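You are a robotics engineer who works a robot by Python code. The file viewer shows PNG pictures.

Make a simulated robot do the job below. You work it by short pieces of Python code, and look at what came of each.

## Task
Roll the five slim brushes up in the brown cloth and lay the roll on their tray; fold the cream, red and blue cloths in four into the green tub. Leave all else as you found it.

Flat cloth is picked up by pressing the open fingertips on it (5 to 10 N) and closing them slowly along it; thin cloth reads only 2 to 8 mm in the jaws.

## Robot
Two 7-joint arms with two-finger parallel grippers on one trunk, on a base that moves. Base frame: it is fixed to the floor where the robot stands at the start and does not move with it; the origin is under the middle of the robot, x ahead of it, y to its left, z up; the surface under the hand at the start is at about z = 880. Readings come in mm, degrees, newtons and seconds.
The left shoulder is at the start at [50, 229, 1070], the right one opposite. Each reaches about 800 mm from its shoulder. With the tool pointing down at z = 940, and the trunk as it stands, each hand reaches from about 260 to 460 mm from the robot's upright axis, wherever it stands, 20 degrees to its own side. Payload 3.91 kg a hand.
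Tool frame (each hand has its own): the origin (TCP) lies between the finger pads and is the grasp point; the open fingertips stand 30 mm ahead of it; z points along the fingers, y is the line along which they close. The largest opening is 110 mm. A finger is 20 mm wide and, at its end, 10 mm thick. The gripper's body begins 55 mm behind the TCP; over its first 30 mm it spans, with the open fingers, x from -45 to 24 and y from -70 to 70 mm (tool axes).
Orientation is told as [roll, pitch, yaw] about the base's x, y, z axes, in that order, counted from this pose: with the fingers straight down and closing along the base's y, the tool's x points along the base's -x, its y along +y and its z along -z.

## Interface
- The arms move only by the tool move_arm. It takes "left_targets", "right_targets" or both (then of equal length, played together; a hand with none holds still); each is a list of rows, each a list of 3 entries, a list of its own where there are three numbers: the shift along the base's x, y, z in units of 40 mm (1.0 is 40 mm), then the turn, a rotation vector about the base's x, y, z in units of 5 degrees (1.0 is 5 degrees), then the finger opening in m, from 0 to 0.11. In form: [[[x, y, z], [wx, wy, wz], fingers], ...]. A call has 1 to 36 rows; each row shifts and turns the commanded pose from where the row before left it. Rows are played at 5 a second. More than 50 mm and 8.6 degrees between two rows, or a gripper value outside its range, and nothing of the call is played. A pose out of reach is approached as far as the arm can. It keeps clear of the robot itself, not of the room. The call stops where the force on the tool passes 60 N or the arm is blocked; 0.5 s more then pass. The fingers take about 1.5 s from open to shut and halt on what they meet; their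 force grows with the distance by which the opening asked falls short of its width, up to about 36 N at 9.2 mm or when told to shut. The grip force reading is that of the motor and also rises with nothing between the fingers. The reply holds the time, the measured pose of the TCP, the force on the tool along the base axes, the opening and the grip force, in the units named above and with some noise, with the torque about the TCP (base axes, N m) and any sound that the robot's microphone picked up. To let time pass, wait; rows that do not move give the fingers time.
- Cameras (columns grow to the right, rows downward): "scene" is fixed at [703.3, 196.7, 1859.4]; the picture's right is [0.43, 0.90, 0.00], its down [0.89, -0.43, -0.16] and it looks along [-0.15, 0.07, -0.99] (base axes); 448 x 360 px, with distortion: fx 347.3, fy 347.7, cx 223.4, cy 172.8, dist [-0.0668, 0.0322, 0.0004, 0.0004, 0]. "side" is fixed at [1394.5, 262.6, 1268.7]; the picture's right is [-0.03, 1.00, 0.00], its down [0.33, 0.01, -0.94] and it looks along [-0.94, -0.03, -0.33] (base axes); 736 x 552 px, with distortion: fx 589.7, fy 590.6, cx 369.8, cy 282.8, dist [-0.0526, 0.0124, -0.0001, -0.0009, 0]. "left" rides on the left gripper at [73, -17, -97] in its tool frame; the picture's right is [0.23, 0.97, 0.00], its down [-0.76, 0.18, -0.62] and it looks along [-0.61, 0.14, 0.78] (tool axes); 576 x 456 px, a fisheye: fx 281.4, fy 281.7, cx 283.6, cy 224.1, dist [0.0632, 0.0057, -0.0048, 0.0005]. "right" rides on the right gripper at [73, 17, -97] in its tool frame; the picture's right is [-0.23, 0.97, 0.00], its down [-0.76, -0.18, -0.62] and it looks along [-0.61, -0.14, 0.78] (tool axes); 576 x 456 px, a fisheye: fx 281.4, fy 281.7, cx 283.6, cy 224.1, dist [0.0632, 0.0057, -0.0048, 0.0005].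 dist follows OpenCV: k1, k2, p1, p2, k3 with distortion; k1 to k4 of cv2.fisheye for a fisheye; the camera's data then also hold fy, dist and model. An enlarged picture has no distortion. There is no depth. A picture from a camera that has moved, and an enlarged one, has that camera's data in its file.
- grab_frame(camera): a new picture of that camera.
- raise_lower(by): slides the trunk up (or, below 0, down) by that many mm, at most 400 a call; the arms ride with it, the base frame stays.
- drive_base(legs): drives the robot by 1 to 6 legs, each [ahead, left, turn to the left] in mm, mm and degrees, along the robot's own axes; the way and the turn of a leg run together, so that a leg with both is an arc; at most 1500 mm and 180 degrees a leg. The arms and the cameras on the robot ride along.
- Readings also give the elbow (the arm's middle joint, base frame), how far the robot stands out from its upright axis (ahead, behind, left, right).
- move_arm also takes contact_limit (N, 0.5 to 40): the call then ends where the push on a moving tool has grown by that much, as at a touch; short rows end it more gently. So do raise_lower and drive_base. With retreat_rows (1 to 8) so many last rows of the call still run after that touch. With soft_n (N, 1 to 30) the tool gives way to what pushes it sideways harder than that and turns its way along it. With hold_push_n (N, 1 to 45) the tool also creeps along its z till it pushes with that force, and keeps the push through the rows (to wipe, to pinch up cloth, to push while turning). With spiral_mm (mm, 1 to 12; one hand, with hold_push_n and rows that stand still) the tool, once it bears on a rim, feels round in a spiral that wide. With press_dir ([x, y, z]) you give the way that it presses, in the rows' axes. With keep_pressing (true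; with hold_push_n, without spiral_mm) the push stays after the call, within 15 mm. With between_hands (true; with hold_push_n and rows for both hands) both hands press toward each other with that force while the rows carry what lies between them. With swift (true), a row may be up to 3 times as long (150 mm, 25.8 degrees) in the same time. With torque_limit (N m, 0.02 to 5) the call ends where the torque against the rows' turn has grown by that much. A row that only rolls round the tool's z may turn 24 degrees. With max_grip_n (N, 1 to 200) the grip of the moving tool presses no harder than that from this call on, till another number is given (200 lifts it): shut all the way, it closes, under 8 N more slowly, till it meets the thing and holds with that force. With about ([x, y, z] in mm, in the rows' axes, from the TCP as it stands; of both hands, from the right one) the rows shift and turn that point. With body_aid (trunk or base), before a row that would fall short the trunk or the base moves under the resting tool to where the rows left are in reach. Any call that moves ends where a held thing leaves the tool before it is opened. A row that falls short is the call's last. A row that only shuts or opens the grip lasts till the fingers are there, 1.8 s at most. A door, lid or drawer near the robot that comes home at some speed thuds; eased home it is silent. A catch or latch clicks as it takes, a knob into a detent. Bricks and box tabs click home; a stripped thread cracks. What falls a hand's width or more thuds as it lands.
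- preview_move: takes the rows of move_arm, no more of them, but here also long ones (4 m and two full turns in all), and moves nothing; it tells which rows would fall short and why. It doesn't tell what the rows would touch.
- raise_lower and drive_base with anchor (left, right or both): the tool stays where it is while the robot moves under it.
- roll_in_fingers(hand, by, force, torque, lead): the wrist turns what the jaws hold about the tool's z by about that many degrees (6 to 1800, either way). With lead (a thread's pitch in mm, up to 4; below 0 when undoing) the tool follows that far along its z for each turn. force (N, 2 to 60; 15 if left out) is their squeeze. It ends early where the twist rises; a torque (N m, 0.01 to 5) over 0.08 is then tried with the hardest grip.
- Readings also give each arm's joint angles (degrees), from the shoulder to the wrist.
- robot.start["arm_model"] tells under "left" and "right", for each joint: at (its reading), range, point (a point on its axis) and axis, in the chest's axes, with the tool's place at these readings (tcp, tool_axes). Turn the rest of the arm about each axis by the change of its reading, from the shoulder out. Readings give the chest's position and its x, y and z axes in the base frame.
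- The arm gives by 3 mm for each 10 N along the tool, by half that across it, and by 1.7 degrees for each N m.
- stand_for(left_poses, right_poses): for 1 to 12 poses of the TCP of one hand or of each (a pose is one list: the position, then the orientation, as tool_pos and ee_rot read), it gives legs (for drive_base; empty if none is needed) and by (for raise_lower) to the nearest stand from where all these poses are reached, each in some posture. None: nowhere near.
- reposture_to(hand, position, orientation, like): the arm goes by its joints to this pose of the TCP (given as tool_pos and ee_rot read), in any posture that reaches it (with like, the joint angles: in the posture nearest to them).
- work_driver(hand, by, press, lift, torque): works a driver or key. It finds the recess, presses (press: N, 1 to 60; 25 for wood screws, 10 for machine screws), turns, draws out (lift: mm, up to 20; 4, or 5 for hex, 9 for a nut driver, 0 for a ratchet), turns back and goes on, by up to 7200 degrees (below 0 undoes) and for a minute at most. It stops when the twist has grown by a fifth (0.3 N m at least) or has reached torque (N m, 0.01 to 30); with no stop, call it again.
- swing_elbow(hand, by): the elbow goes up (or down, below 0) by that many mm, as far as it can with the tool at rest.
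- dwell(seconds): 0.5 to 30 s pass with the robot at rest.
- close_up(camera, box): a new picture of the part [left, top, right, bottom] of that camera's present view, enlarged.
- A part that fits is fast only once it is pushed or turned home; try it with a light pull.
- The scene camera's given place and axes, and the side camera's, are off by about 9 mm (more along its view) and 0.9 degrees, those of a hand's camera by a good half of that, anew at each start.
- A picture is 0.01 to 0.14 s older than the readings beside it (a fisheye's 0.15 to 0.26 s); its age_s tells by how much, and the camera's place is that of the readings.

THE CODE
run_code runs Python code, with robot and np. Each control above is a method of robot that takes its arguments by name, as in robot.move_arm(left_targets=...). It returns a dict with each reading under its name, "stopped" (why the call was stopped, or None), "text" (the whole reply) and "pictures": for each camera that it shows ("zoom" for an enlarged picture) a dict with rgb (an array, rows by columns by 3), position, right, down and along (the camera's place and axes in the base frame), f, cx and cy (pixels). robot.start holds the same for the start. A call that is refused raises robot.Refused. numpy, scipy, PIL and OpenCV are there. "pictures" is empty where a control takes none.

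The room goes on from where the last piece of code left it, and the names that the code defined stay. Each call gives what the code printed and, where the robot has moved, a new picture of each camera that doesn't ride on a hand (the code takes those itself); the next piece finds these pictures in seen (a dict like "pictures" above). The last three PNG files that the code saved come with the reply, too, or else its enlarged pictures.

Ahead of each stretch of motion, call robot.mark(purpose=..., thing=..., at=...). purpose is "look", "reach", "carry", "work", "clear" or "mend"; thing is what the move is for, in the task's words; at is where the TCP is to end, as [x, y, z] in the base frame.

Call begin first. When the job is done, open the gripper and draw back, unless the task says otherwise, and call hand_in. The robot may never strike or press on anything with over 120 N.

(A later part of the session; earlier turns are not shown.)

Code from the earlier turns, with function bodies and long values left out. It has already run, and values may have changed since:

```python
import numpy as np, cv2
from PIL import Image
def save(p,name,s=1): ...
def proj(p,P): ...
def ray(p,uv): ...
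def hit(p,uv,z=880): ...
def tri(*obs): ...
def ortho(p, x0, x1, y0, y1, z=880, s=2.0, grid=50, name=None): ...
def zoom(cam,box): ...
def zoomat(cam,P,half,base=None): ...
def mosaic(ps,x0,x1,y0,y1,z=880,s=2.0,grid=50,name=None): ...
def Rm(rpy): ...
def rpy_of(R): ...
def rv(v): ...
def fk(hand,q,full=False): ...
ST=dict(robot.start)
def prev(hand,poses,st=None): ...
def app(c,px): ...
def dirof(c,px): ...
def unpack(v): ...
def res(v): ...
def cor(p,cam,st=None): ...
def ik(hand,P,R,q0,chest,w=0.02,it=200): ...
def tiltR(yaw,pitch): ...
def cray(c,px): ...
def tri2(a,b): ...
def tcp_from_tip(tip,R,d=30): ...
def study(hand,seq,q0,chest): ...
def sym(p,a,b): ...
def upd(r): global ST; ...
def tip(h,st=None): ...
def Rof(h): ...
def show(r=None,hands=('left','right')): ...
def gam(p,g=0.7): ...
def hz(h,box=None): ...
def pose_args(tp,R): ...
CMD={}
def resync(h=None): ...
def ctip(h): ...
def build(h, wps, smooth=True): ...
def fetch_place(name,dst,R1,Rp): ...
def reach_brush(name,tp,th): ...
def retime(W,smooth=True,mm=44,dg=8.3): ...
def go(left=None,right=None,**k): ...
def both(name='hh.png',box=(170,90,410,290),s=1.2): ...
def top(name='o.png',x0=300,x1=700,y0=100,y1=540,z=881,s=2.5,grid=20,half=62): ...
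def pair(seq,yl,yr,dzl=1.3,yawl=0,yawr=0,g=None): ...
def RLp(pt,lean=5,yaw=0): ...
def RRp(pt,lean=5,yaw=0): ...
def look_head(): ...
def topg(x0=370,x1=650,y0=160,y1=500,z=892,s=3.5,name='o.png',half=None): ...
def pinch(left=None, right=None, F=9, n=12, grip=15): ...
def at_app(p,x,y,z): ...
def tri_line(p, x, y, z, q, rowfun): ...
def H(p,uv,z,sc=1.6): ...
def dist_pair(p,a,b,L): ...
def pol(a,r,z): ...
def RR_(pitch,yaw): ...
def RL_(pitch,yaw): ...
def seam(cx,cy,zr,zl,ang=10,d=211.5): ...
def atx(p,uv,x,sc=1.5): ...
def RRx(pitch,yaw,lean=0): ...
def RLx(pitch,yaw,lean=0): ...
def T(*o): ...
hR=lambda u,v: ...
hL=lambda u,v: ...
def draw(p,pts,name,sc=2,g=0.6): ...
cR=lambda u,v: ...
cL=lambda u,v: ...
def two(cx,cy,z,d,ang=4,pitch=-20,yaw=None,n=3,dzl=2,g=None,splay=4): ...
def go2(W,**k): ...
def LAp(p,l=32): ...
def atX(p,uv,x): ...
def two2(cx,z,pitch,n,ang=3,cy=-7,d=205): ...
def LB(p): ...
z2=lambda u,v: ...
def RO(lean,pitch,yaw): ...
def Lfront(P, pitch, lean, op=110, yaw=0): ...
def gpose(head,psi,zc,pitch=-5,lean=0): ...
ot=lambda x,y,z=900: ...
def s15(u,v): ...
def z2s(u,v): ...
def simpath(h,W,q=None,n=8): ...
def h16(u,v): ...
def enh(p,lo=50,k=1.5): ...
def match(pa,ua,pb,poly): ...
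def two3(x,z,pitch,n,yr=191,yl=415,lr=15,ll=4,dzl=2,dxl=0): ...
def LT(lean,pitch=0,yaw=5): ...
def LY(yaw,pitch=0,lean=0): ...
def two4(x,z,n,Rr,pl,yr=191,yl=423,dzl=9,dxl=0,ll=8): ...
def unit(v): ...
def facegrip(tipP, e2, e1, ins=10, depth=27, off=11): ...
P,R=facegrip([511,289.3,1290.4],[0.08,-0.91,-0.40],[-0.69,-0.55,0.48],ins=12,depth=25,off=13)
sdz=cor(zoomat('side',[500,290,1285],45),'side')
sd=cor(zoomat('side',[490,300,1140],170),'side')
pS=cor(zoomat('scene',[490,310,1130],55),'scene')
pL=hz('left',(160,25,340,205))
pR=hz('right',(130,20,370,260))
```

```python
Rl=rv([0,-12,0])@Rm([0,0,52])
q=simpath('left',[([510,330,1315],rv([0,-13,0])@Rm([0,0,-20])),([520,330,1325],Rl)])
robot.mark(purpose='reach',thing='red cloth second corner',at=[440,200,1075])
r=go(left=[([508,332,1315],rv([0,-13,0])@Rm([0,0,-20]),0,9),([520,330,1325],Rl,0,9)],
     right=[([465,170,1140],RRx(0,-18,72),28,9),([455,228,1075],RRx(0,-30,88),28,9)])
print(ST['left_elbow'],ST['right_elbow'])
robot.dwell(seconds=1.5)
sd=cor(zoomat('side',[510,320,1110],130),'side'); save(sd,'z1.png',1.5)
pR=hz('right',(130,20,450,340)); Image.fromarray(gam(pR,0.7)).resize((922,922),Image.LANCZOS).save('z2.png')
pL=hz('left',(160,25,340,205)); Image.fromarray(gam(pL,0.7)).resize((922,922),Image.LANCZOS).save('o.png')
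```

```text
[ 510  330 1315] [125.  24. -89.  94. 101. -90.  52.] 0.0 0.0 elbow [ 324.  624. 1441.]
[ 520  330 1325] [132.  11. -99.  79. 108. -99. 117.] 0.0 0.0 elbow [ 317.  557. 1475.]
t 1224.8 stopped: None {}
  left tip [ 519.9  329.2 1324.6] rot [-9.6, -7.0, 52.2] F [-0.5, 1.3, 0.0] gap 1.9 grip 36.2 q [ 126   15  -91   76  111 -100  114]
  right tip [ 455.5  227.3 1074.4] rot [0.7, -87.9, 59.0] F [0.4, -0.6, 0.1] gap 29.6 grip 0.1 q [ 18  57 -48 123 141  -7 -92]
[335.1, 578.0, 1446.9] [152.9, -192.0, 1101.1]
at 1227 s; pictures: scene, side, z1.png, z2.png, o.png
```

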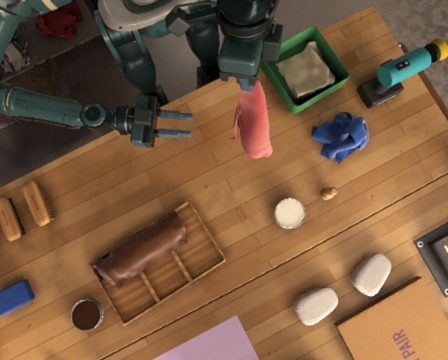

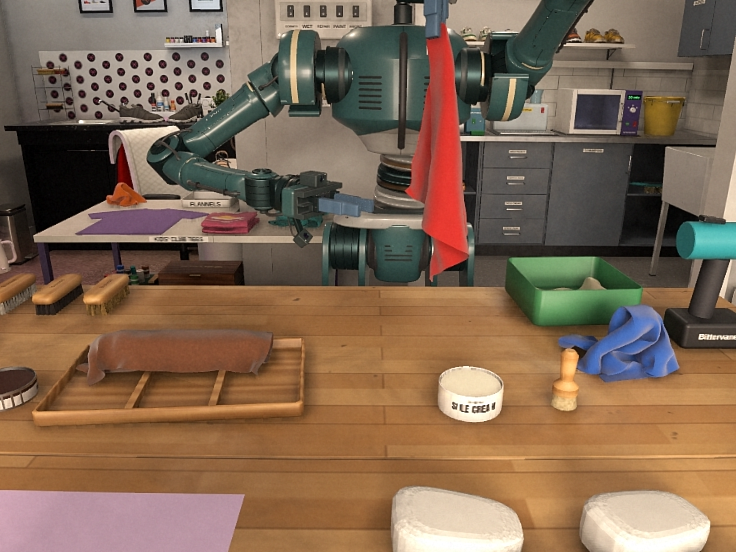

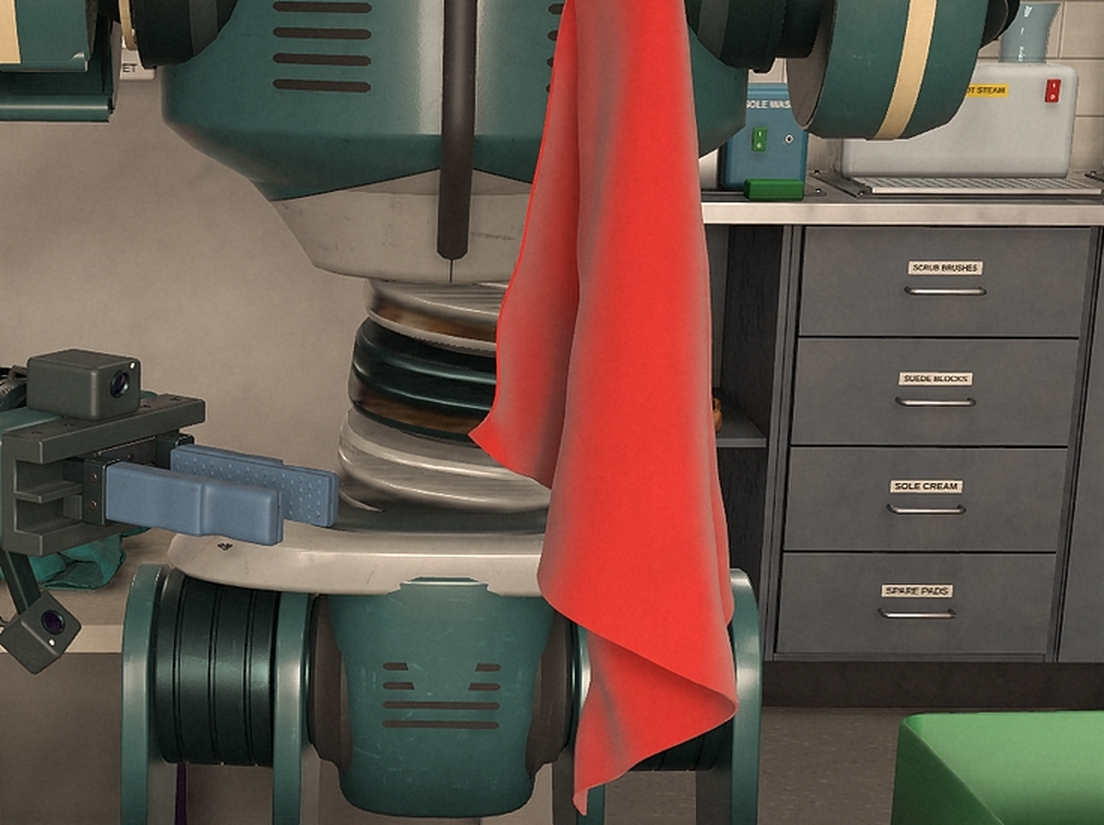

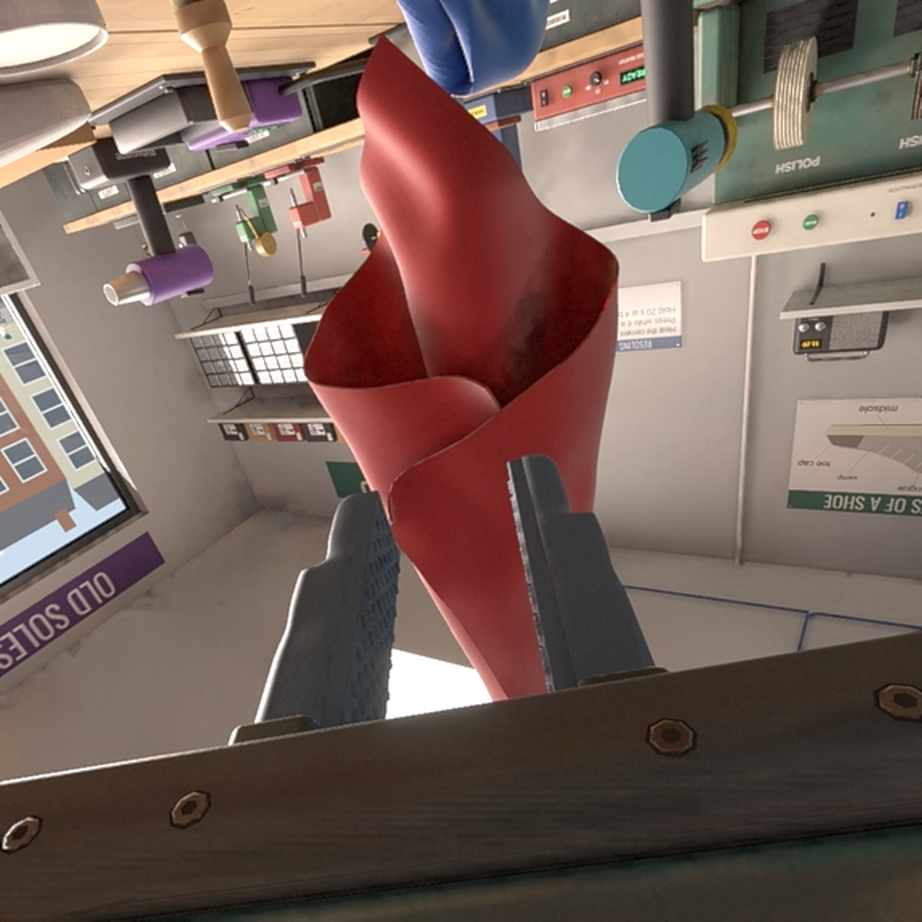

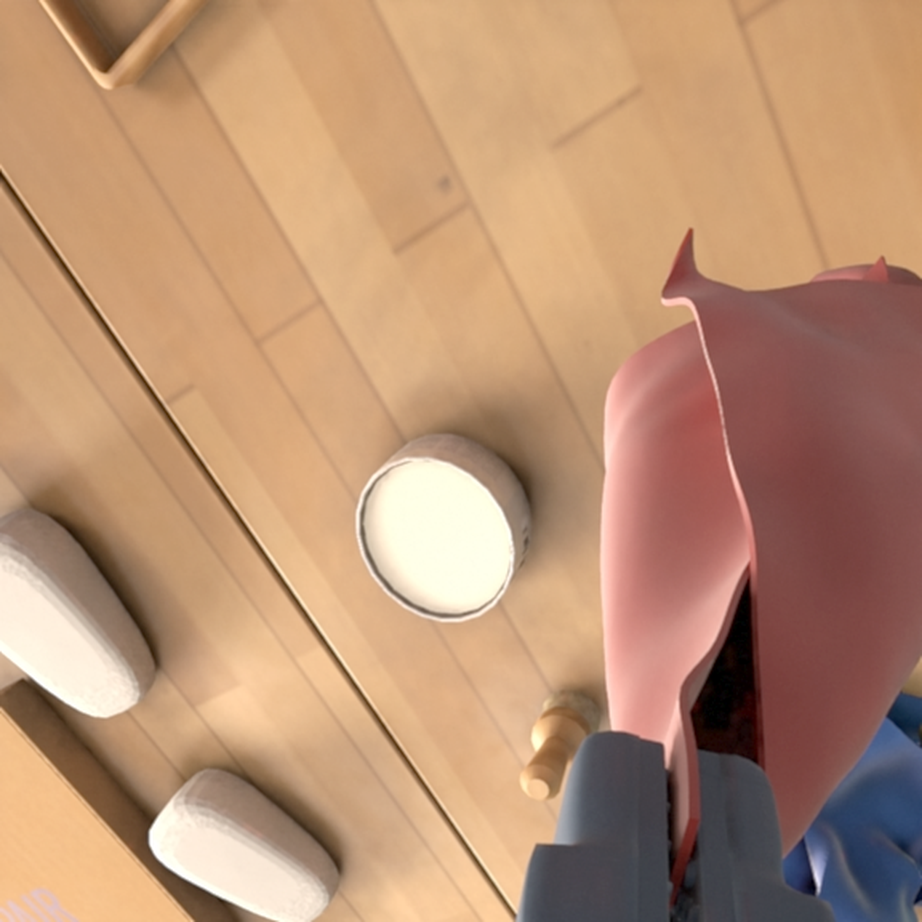

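```python
print('tip~core',T((pL,h16(882,258)),(pR,h16(497,403))),'tip~low',T((pL,h16(882,258)),(pR,h16(383,37))))
print('outer',T((sd,s15(469,435)),(pR,h16(392,520))),T((sd,s15(469,435)),(pL,h16(691,229))))
print('low',T((sd,s15(585,813)),(pR,h16(383,37))))
print('fold',T((sd,s15(540,590)),(pR,h16(305,378))))
pZ=hz('right',(250,110,350,210)); Image.fromarray(gam(pZ,0.6)).resize((922,922),Image.LANCZOS).save('z2.png')
pS=cor(zoomat('scene',[510,325,1130],40),'scene'); save(pS,'o.png',2)
```

```text
tip~core (array([ 490.4,  316.8, 1076.9]), [2.6, 2.6]) tip~low (array([505.8, 330. , 969.4]), [4.1, 4.1])
outer (array([ 526.8,  287.1, 1110.2]), [0.5, 0.5]) (array([ 530.2,  286.3, 1110.3]), [0.9, 0.9])
low (array([514.6, 335. , 966.8]), [1.6, 1.6])
fold (array([ 570.7,  311.8, 1062.8]), [2.3, 2.3])
at 1227 s; pictures: z2.png, o.png
```

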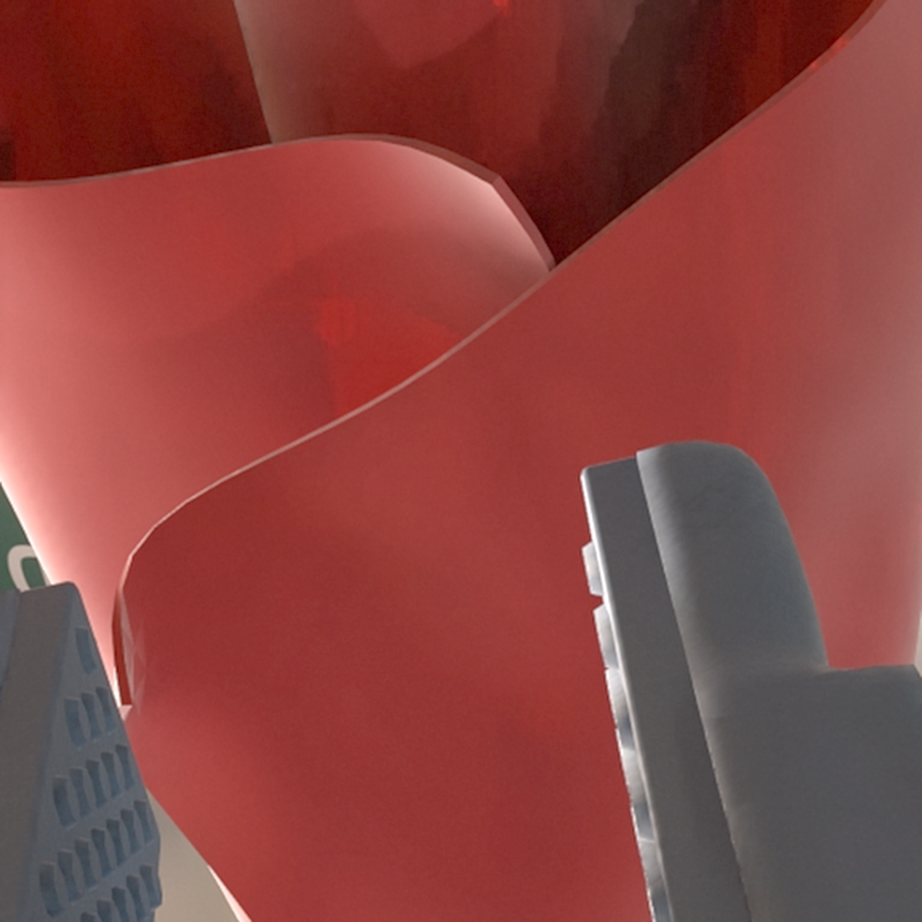

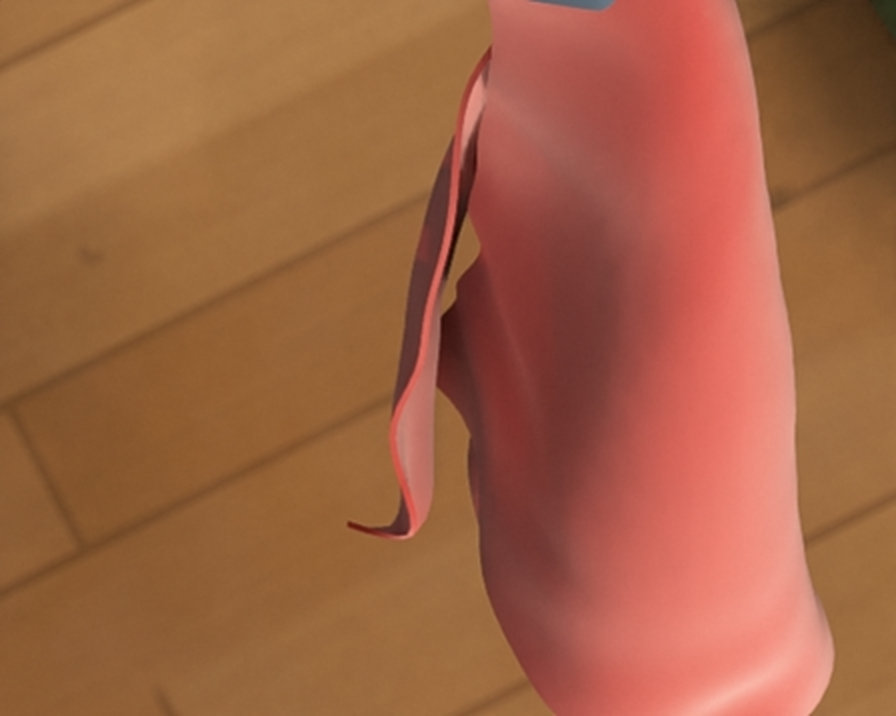

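```python
for yw,ln,pt in [(70,35,10),(70,35,20),(62,38,10)]:
    Rl=rv([0,0,yw+90])@RLx(pt,0,ln); print(yw,ln,pt,Rl[:,2]); q=simpath('left',[([560,370,1335],Rl)])
```

```text
70 35 10 [ 0.4  0.7 -0.7]
[ 560  370 1335] [ 134.   -5. -116.   66.   98. -110.  126.] 0.0 0.0 elbow [ 313.  475. 1479.]
70 35 20 [ 0.5  0.6 -0.6]
[ 560  370 1335] [ 136.   -1. -114.   75.   94. -106.  137.] 0.0 0.0 elbow [ 308.  495. 1487.]
62 38 10 [ 0.5  0.6 -0.6]
[ 560  370 1335] [ 136.   -2. -114.   74.   94. -107.  124.] 0.0 0.0 elbow [ 309.  491. 1486.]
at 1227 s; pictures: none, as the robot has not moved
```

```python
Rl=rv([0,0,68+90])@RLx(12,0,34)
robot.mark(purpose='reach',thing='red cloth second corner',at=[533,337,1357])
r=go(left=[([545,355,1335],Rl,0,7)])
robot.dwell(seconds=1.5)
sd=cor(zoomat('side',[530,340,1110],130),'side'); save(sd,'z1.png',1.5)
pR=hz('right',(150,20,430,300)); Image.fromarray(gam(pR,0.6)).resize((922,922),Image.LANCZOS).save('z2.png')
pL=hz('left',(160,0,420,260)); Image.fromarray(gam(pL,0.7)).resize((922,922),Image.LANCZOS).save('o.png')
```

```text
t 1228.3 stopped: None {}
  left tip [ 544.8  353.7 1334.4] rot [-14.5, -33.2, 75.5] F [0.0, 0.9, -0.1] gap 1.9 grip 36.2 q [ 136    2 -110   72  104 -104  129]
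at 1231 s; pictures: scene, side, z1.png, z2.png, o.png
```

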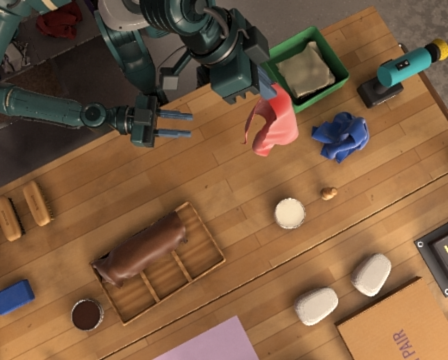

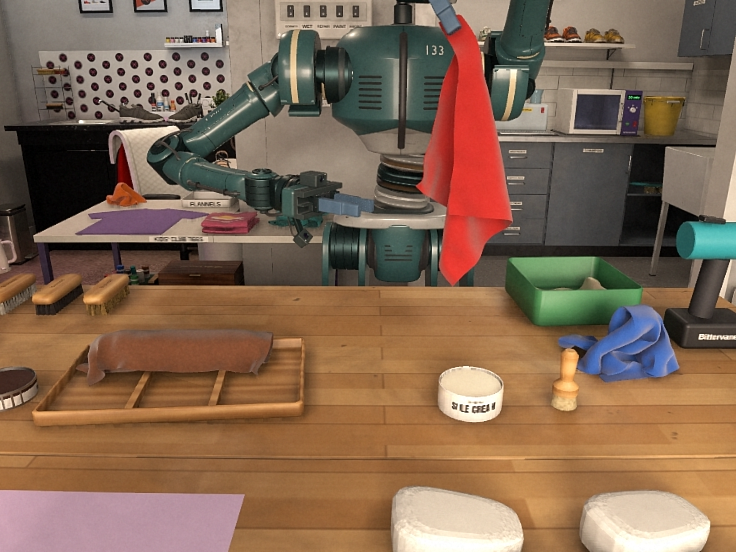

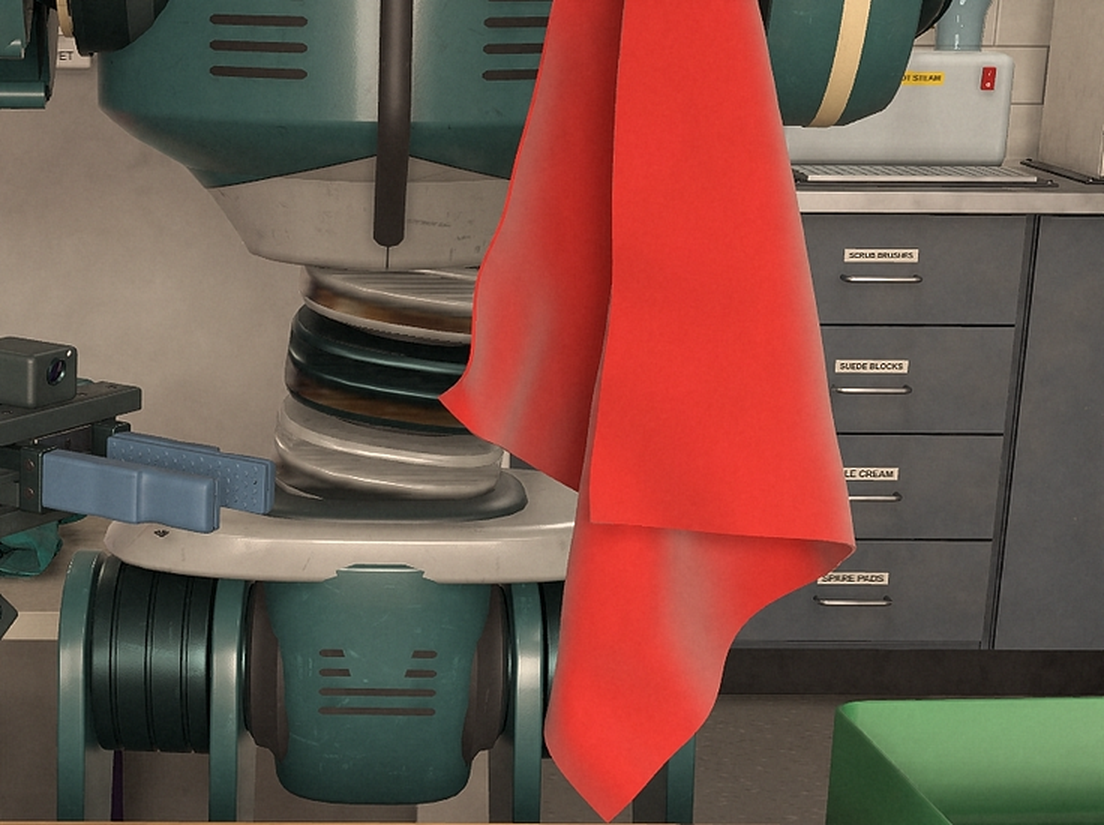

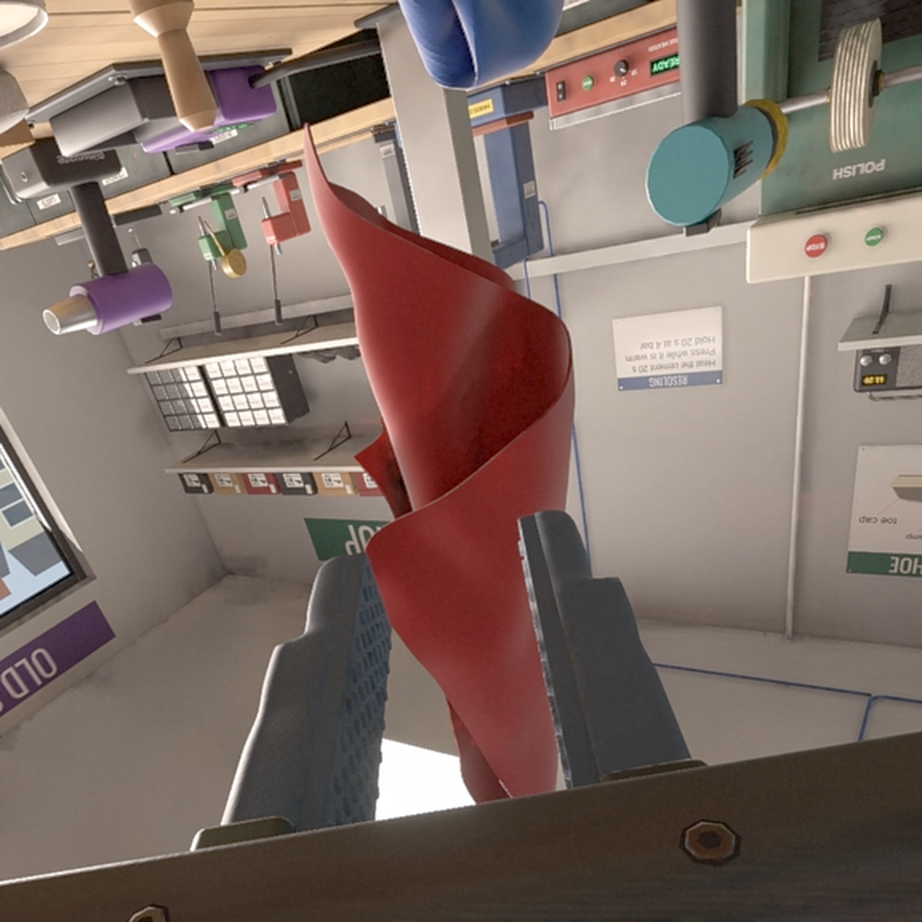

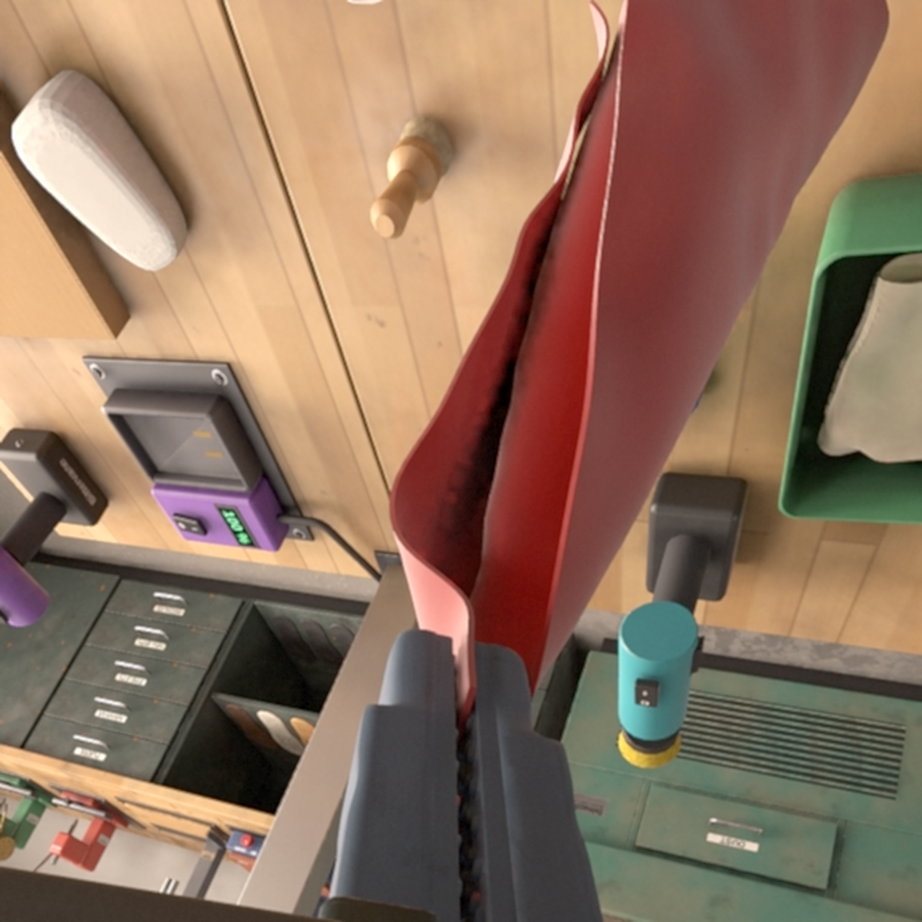

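```python
pS=cor(zoomat('scene',[560,360,1110],40),'scene'); save(pS,'o.png',2)
print('core',T((sd,s15(590,521)),(pR,h16(356,457))))
print('outer',T((sd,s15(440,398)),(pR,h16(367,548))))
print('low',T((sd,s15(608,822)),(pR,h16(306,123))))
sil=np.array([(330,230),(352,290),(360,350),(380,410),(400,460),(412,510)])/1.6
for q in [(548,740),(560,640),(570,560),(578,500)]: print('mid fold',q,match(sd,s15(*q),pR,sil))
```

```text
core (array([ 573.9,  348.7, 1087.7]), [1.7, 1.7])
outer (array([ 542.3,  301.7, 1113.6]), [8.2, 8.2])
low (array([565.8, 362.3, 978.7]), [3.2, 3.2])
mid fold (548, 740) (array([ 551.8,  341. , 1006.3]), 5.0, array([330., 230.]))
mid fold (560, 640) (array([ 550.3,  343. , 1037.4]), 0.3, array([355., 316.]))
mid fold (570, 560) (array([ 552.7,  344.9, 1067.1]), 0.1, array([377., 401.]))
mid fold (578, 500) (array([ 551.3,  346.9, 1087.9]), 0.2, array([397., 453.]))
at 1233 s; pictures: o.png
```

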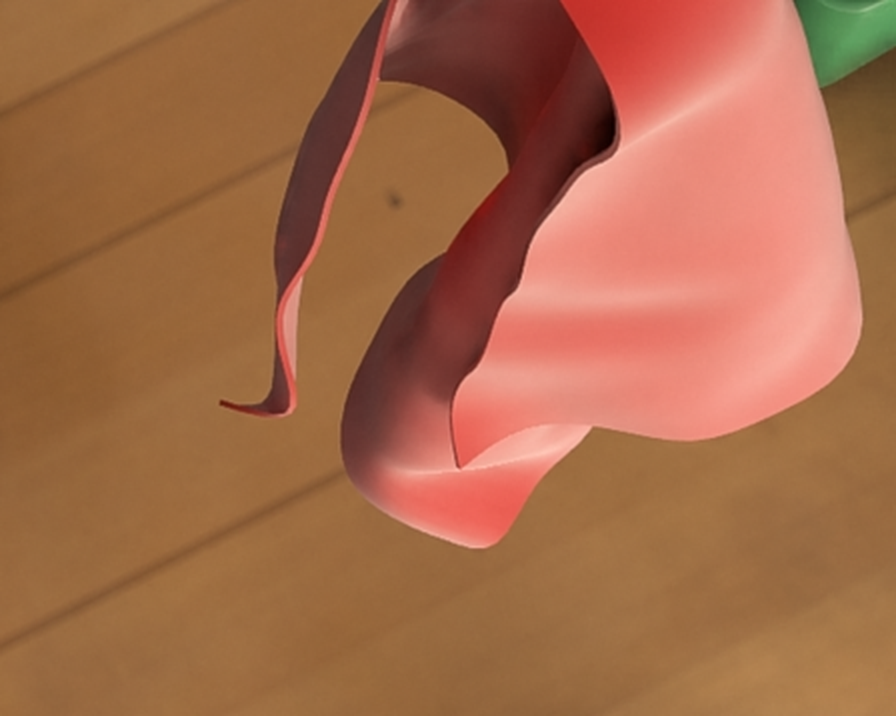

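```python
print('core',T((sd,s15(590,521)),(pS,z2s(459,467))))
b=np.array([(459,467),(500,440),(550,425),(600,428),(690,440),(780,412)])/2
for q in [(620,524),(660,527),(700,531),(760,537)]: print('bot',q,match(sd,s15(*q),pS,b))
e=np.array([(459,467),(451,420),(460,385),(480,360),(500,305),(520,280),(535,230)])/2
for q in [(591,490),(594,440),(600,380),(610,300)]: print('edge',q,match(sd,s15(*q),pS,e))
robot.mark(purpose='reach',thing='red cloth second corner',at=[573,305,1107])
r=go(right=[([540,250,1095],RRx(0,-10,90),26,5),([573,300,1106],RRx(0,3,93),22,4),([572,335,1107],RRx(0,4,94),20,2)])
print(ST['right_elbow'])
sd=cor(zoomat('side',[565,345,1110],60),'side'); save(sd,'z1.png',1.5)
pR=hz('right',(190,90,390,290)); Image.fromarray(gam(pR,0.6)).resize((922,922),Image.LANCZOS).save('z2.png')
```

```text
core (array([ 577.3,  347.3, 1086.5]), [1.4, 1.4])
bot (620, 524) (array([ 576.1,  359. , 1085.6]), 0.1, array([411., 349.]))
bot (660, 527) (array([ 580.1,  371.7, 1085.6]), 0.0, array([463., 341.]))
bot (700, 531) (array([ 588.1,  384. , 1086.3]), 0.1, array([521., 348.]))
bot (760, 537) (array([ 594.1,  403. , 1085.9]), 0.2, array([598., 338.]))
edge (591, 490) (array([ 566.5,  349.5, 1095. ]), 0.0, array([364., 322.]))
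edge (594, 440) (array([ 566. ,  349.7, 1111.9]), 0.1, array([371., 304.]))
edge (600, 380) (array([ 566.4,  350.8, 1132.2]), 0.1, array([386., 282.]))
edge (610, 300) (array([ 564.2,  352.9, 1158.3]), 0.0, array([402., 241.]))
t 1235.4 stopped: None {}
  right tip [ 572.   335.8 1107.1] rot [-176.5, -86.3, -89.5] F [0.3, -0.1, 0.3] gap 20.6 grip 0.1 q [ 50  19 -51  64 140 -62 -90]
[323.0, -25.9, 1089.1]
at 1236 s; pictures: scene, side, z1.png, z2.png
```

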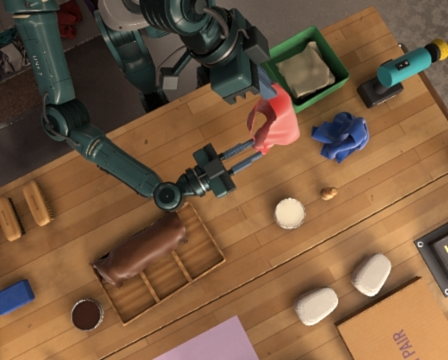

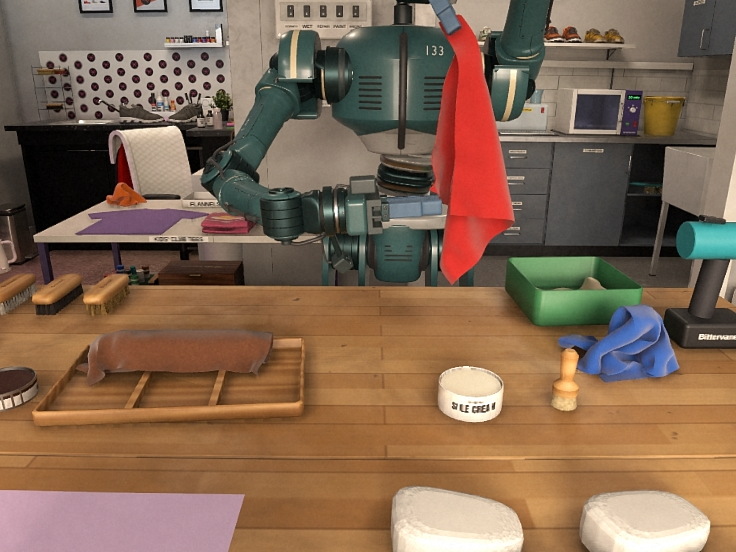

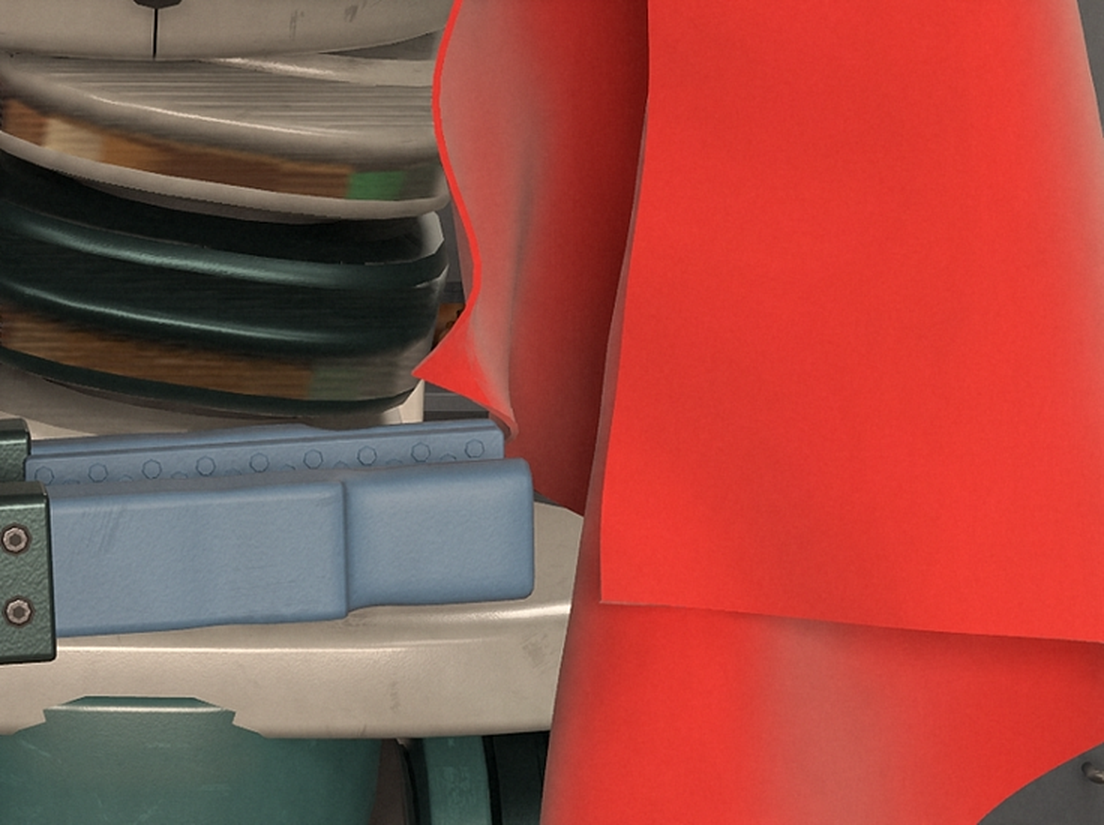

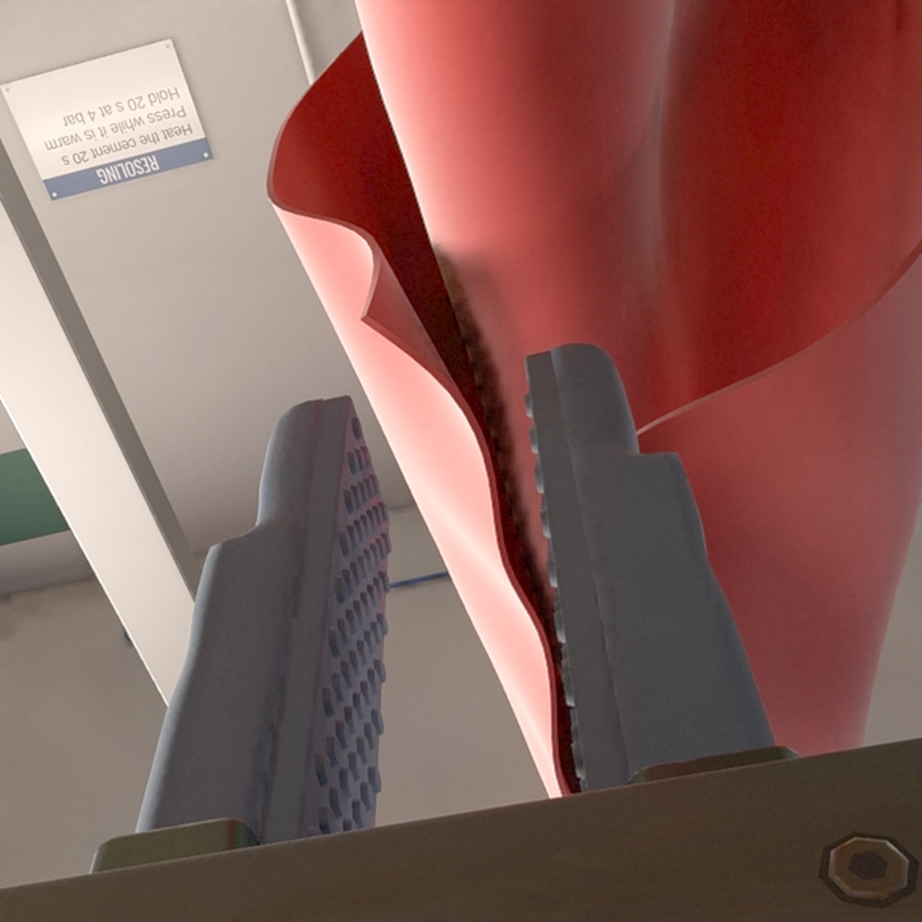

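```python
import inspect
print(tip('left'),tip('right'))
print(CMD)
```

```text
[ 544.9  354.2 1334.4] [ 572.   335.8 1107.1]
{'left': [array([ 532.8,  336.3, 1355. ]), array([[-0.1, -0.9,  0.4],
       [-0.7,  0.4,  0.6],
       [-0.7, -0.2, -0.7]]), 0.0], 'right': [array([ 574. ,  306.4, 1098.2]), array([[-0. , -1. , -0.1],
       [ 0.3, -0.1,  1. ],
       [-1. ,  0. ,  0.3]]), 20.0]}
at 1236 s; pictures: none, as the robot has not moved
```

```python
a=hz('right'); save(a,'r0.png',1.4)
b=hz('right',(170,90,410,330)); save(b,'r1.png',1.6)
sd=cor(zoomat('side',[560,340,1180],150),'side'); save(sd,'z1.png',1.5)
```

```text
at 1236 s; pictures: r0.png, r1.png, z1.png
```

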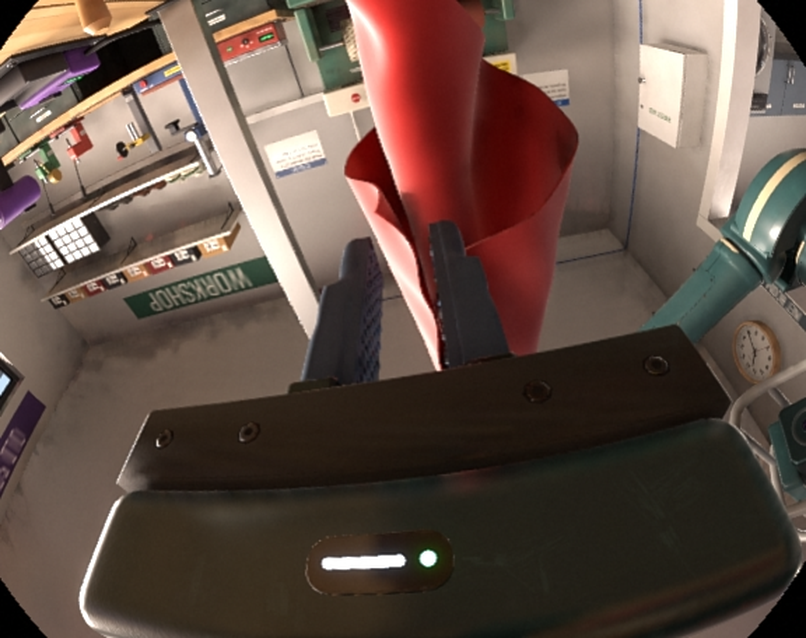

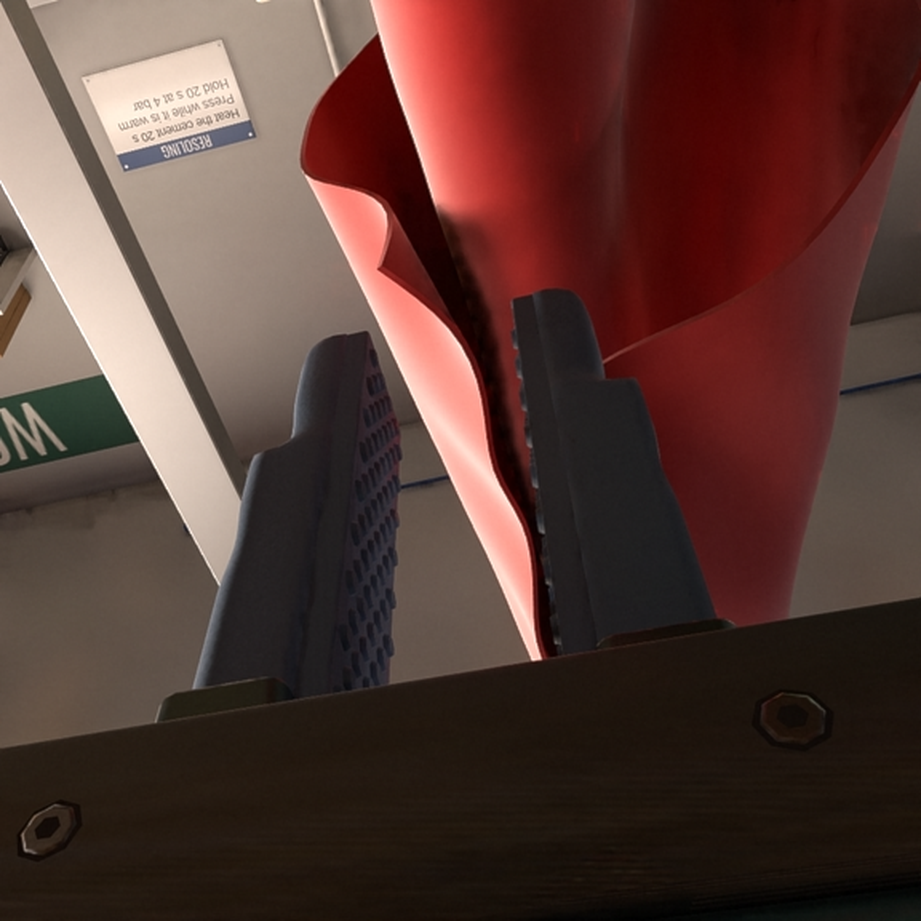

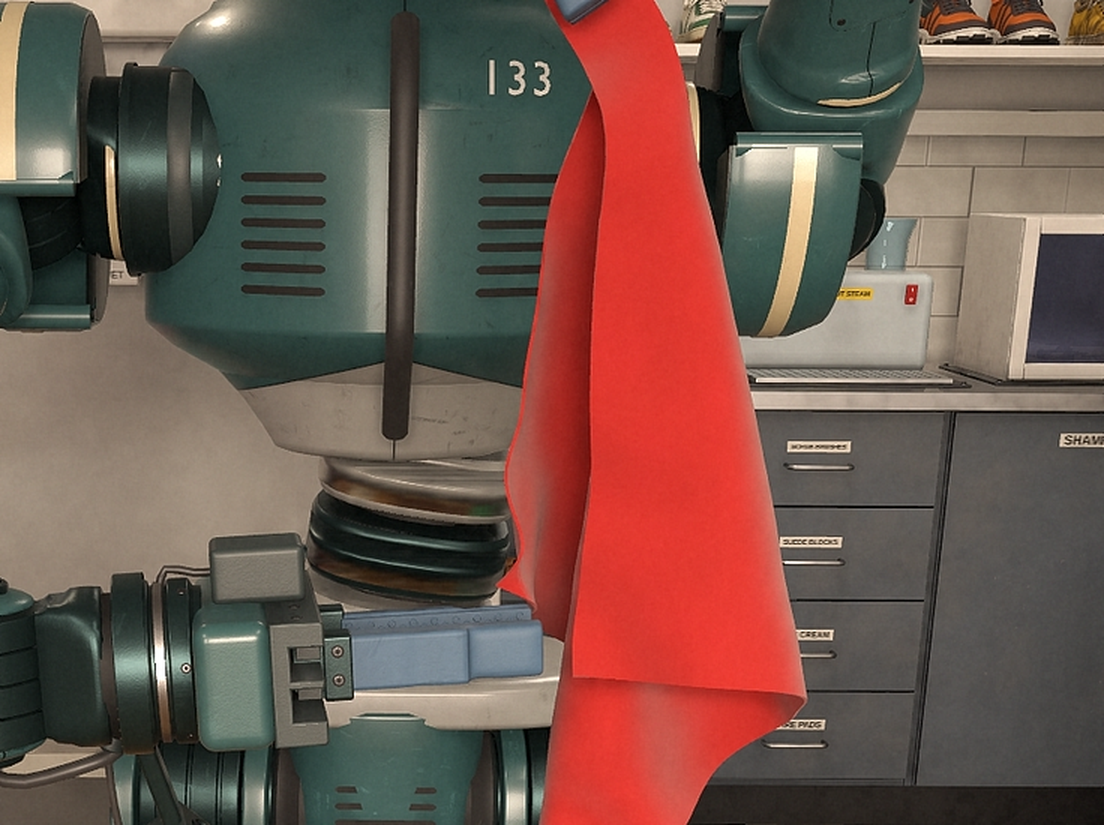

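```python
robot.mark(purpose='reach',thing='red cloth',at=[572,347,1099])
r=go(right=[([570,352,1107],RRx(0,4,94),20,3),([571,376,1108],RRx(0,2,94),20,4)])
b=hz('right',(170,90,410,330)); save(b,'r1.png',1.6)
sd=cor(zoomat('side',[560,350,1120],70),'side'); save(sd,'z1.png',1.5)
print(tip('right'))
```

```text
t 1237.4 stopped: None {}
  right tip [ 571.   376.4 1108.1] rot [-177.6, -86.3, -90.4] F [0.6, -0.1, 0.5] gap 20.6 grip 0.0 q [ 50  15 -53  65 138 -56 -90]
[ 571.   376.4 1108.1]
at 1238 s; pictures: scene, side, r1.png, z1.png
```

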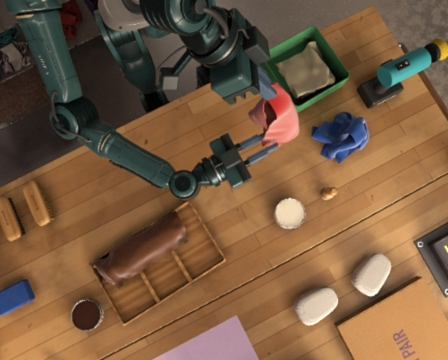

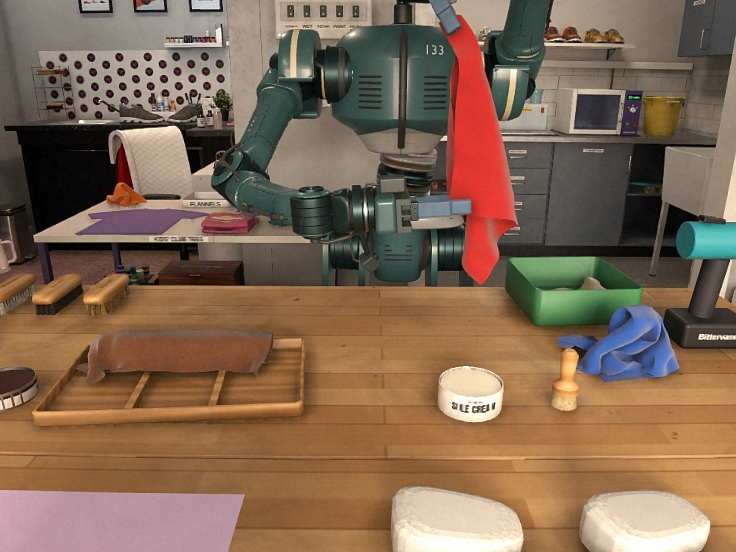

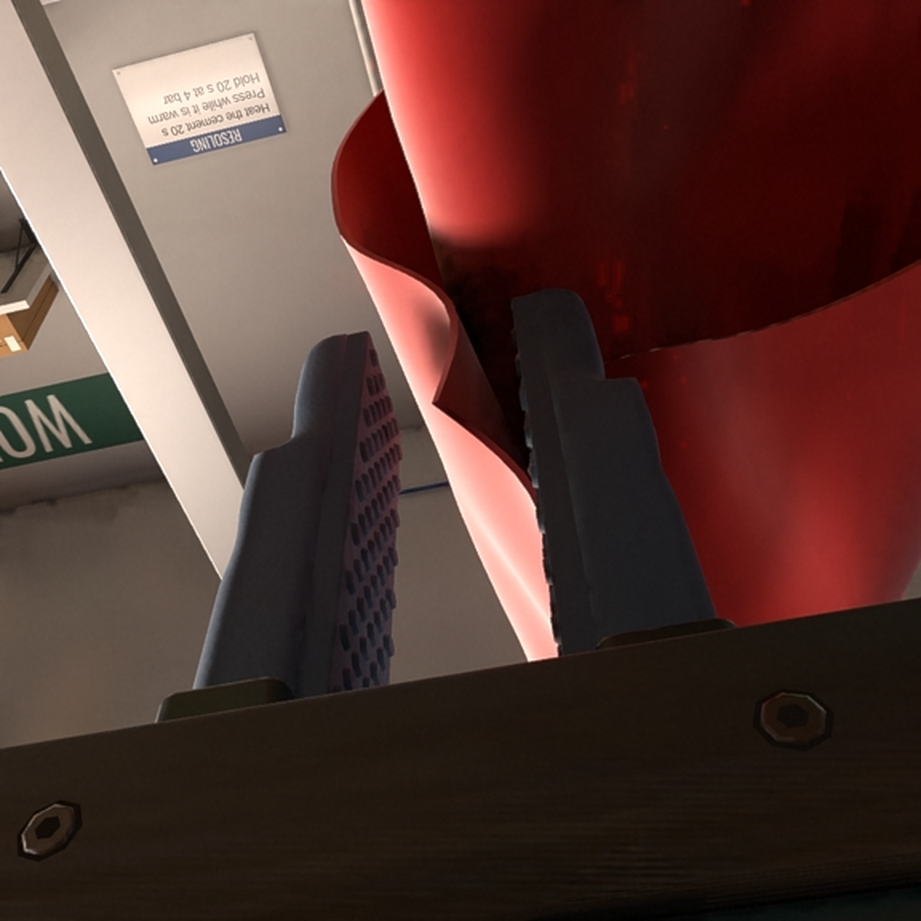

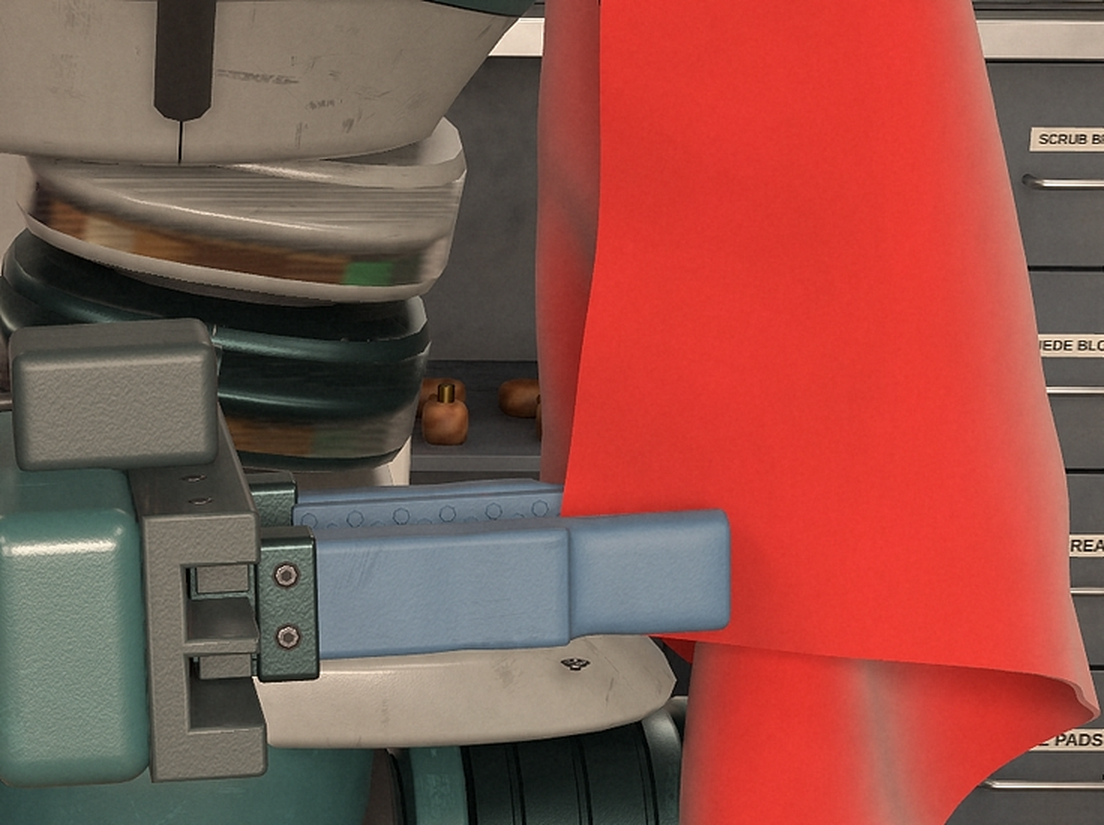

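```python
r=go(right=[([570.5,376,1107],None,0,3),(None,None,0,2)])
b=hz('right',(170,90,410,330)); save(b,'r1.png',1.6)
sd=cor(zoomat('side',[550,350,1190],170),'side'); save(sd,'z1.png',1.5)
pS=cor(zoomat('scene',[550,370,1200],60),'scene'); save(pS,'o.png',2)
print(tip('right'), ST['right_finger_gap'], ST['left_finger_gap'])
```

```text
t 1239.5 stopped: None {}
  right tip [ 570.3  376.2 1106.9] rot [-178.0, -86.3, -90.1] F [0.2, -0.1, 0.4] gap 2.0 grip 29.9 q [ 50  15 -53  65 138 -56 -90]
[ 570.3  376.2 1106.9] 2.0 1.9
at 1240 s; pictures: scene, side, r1.png, z1.png, o.png
```

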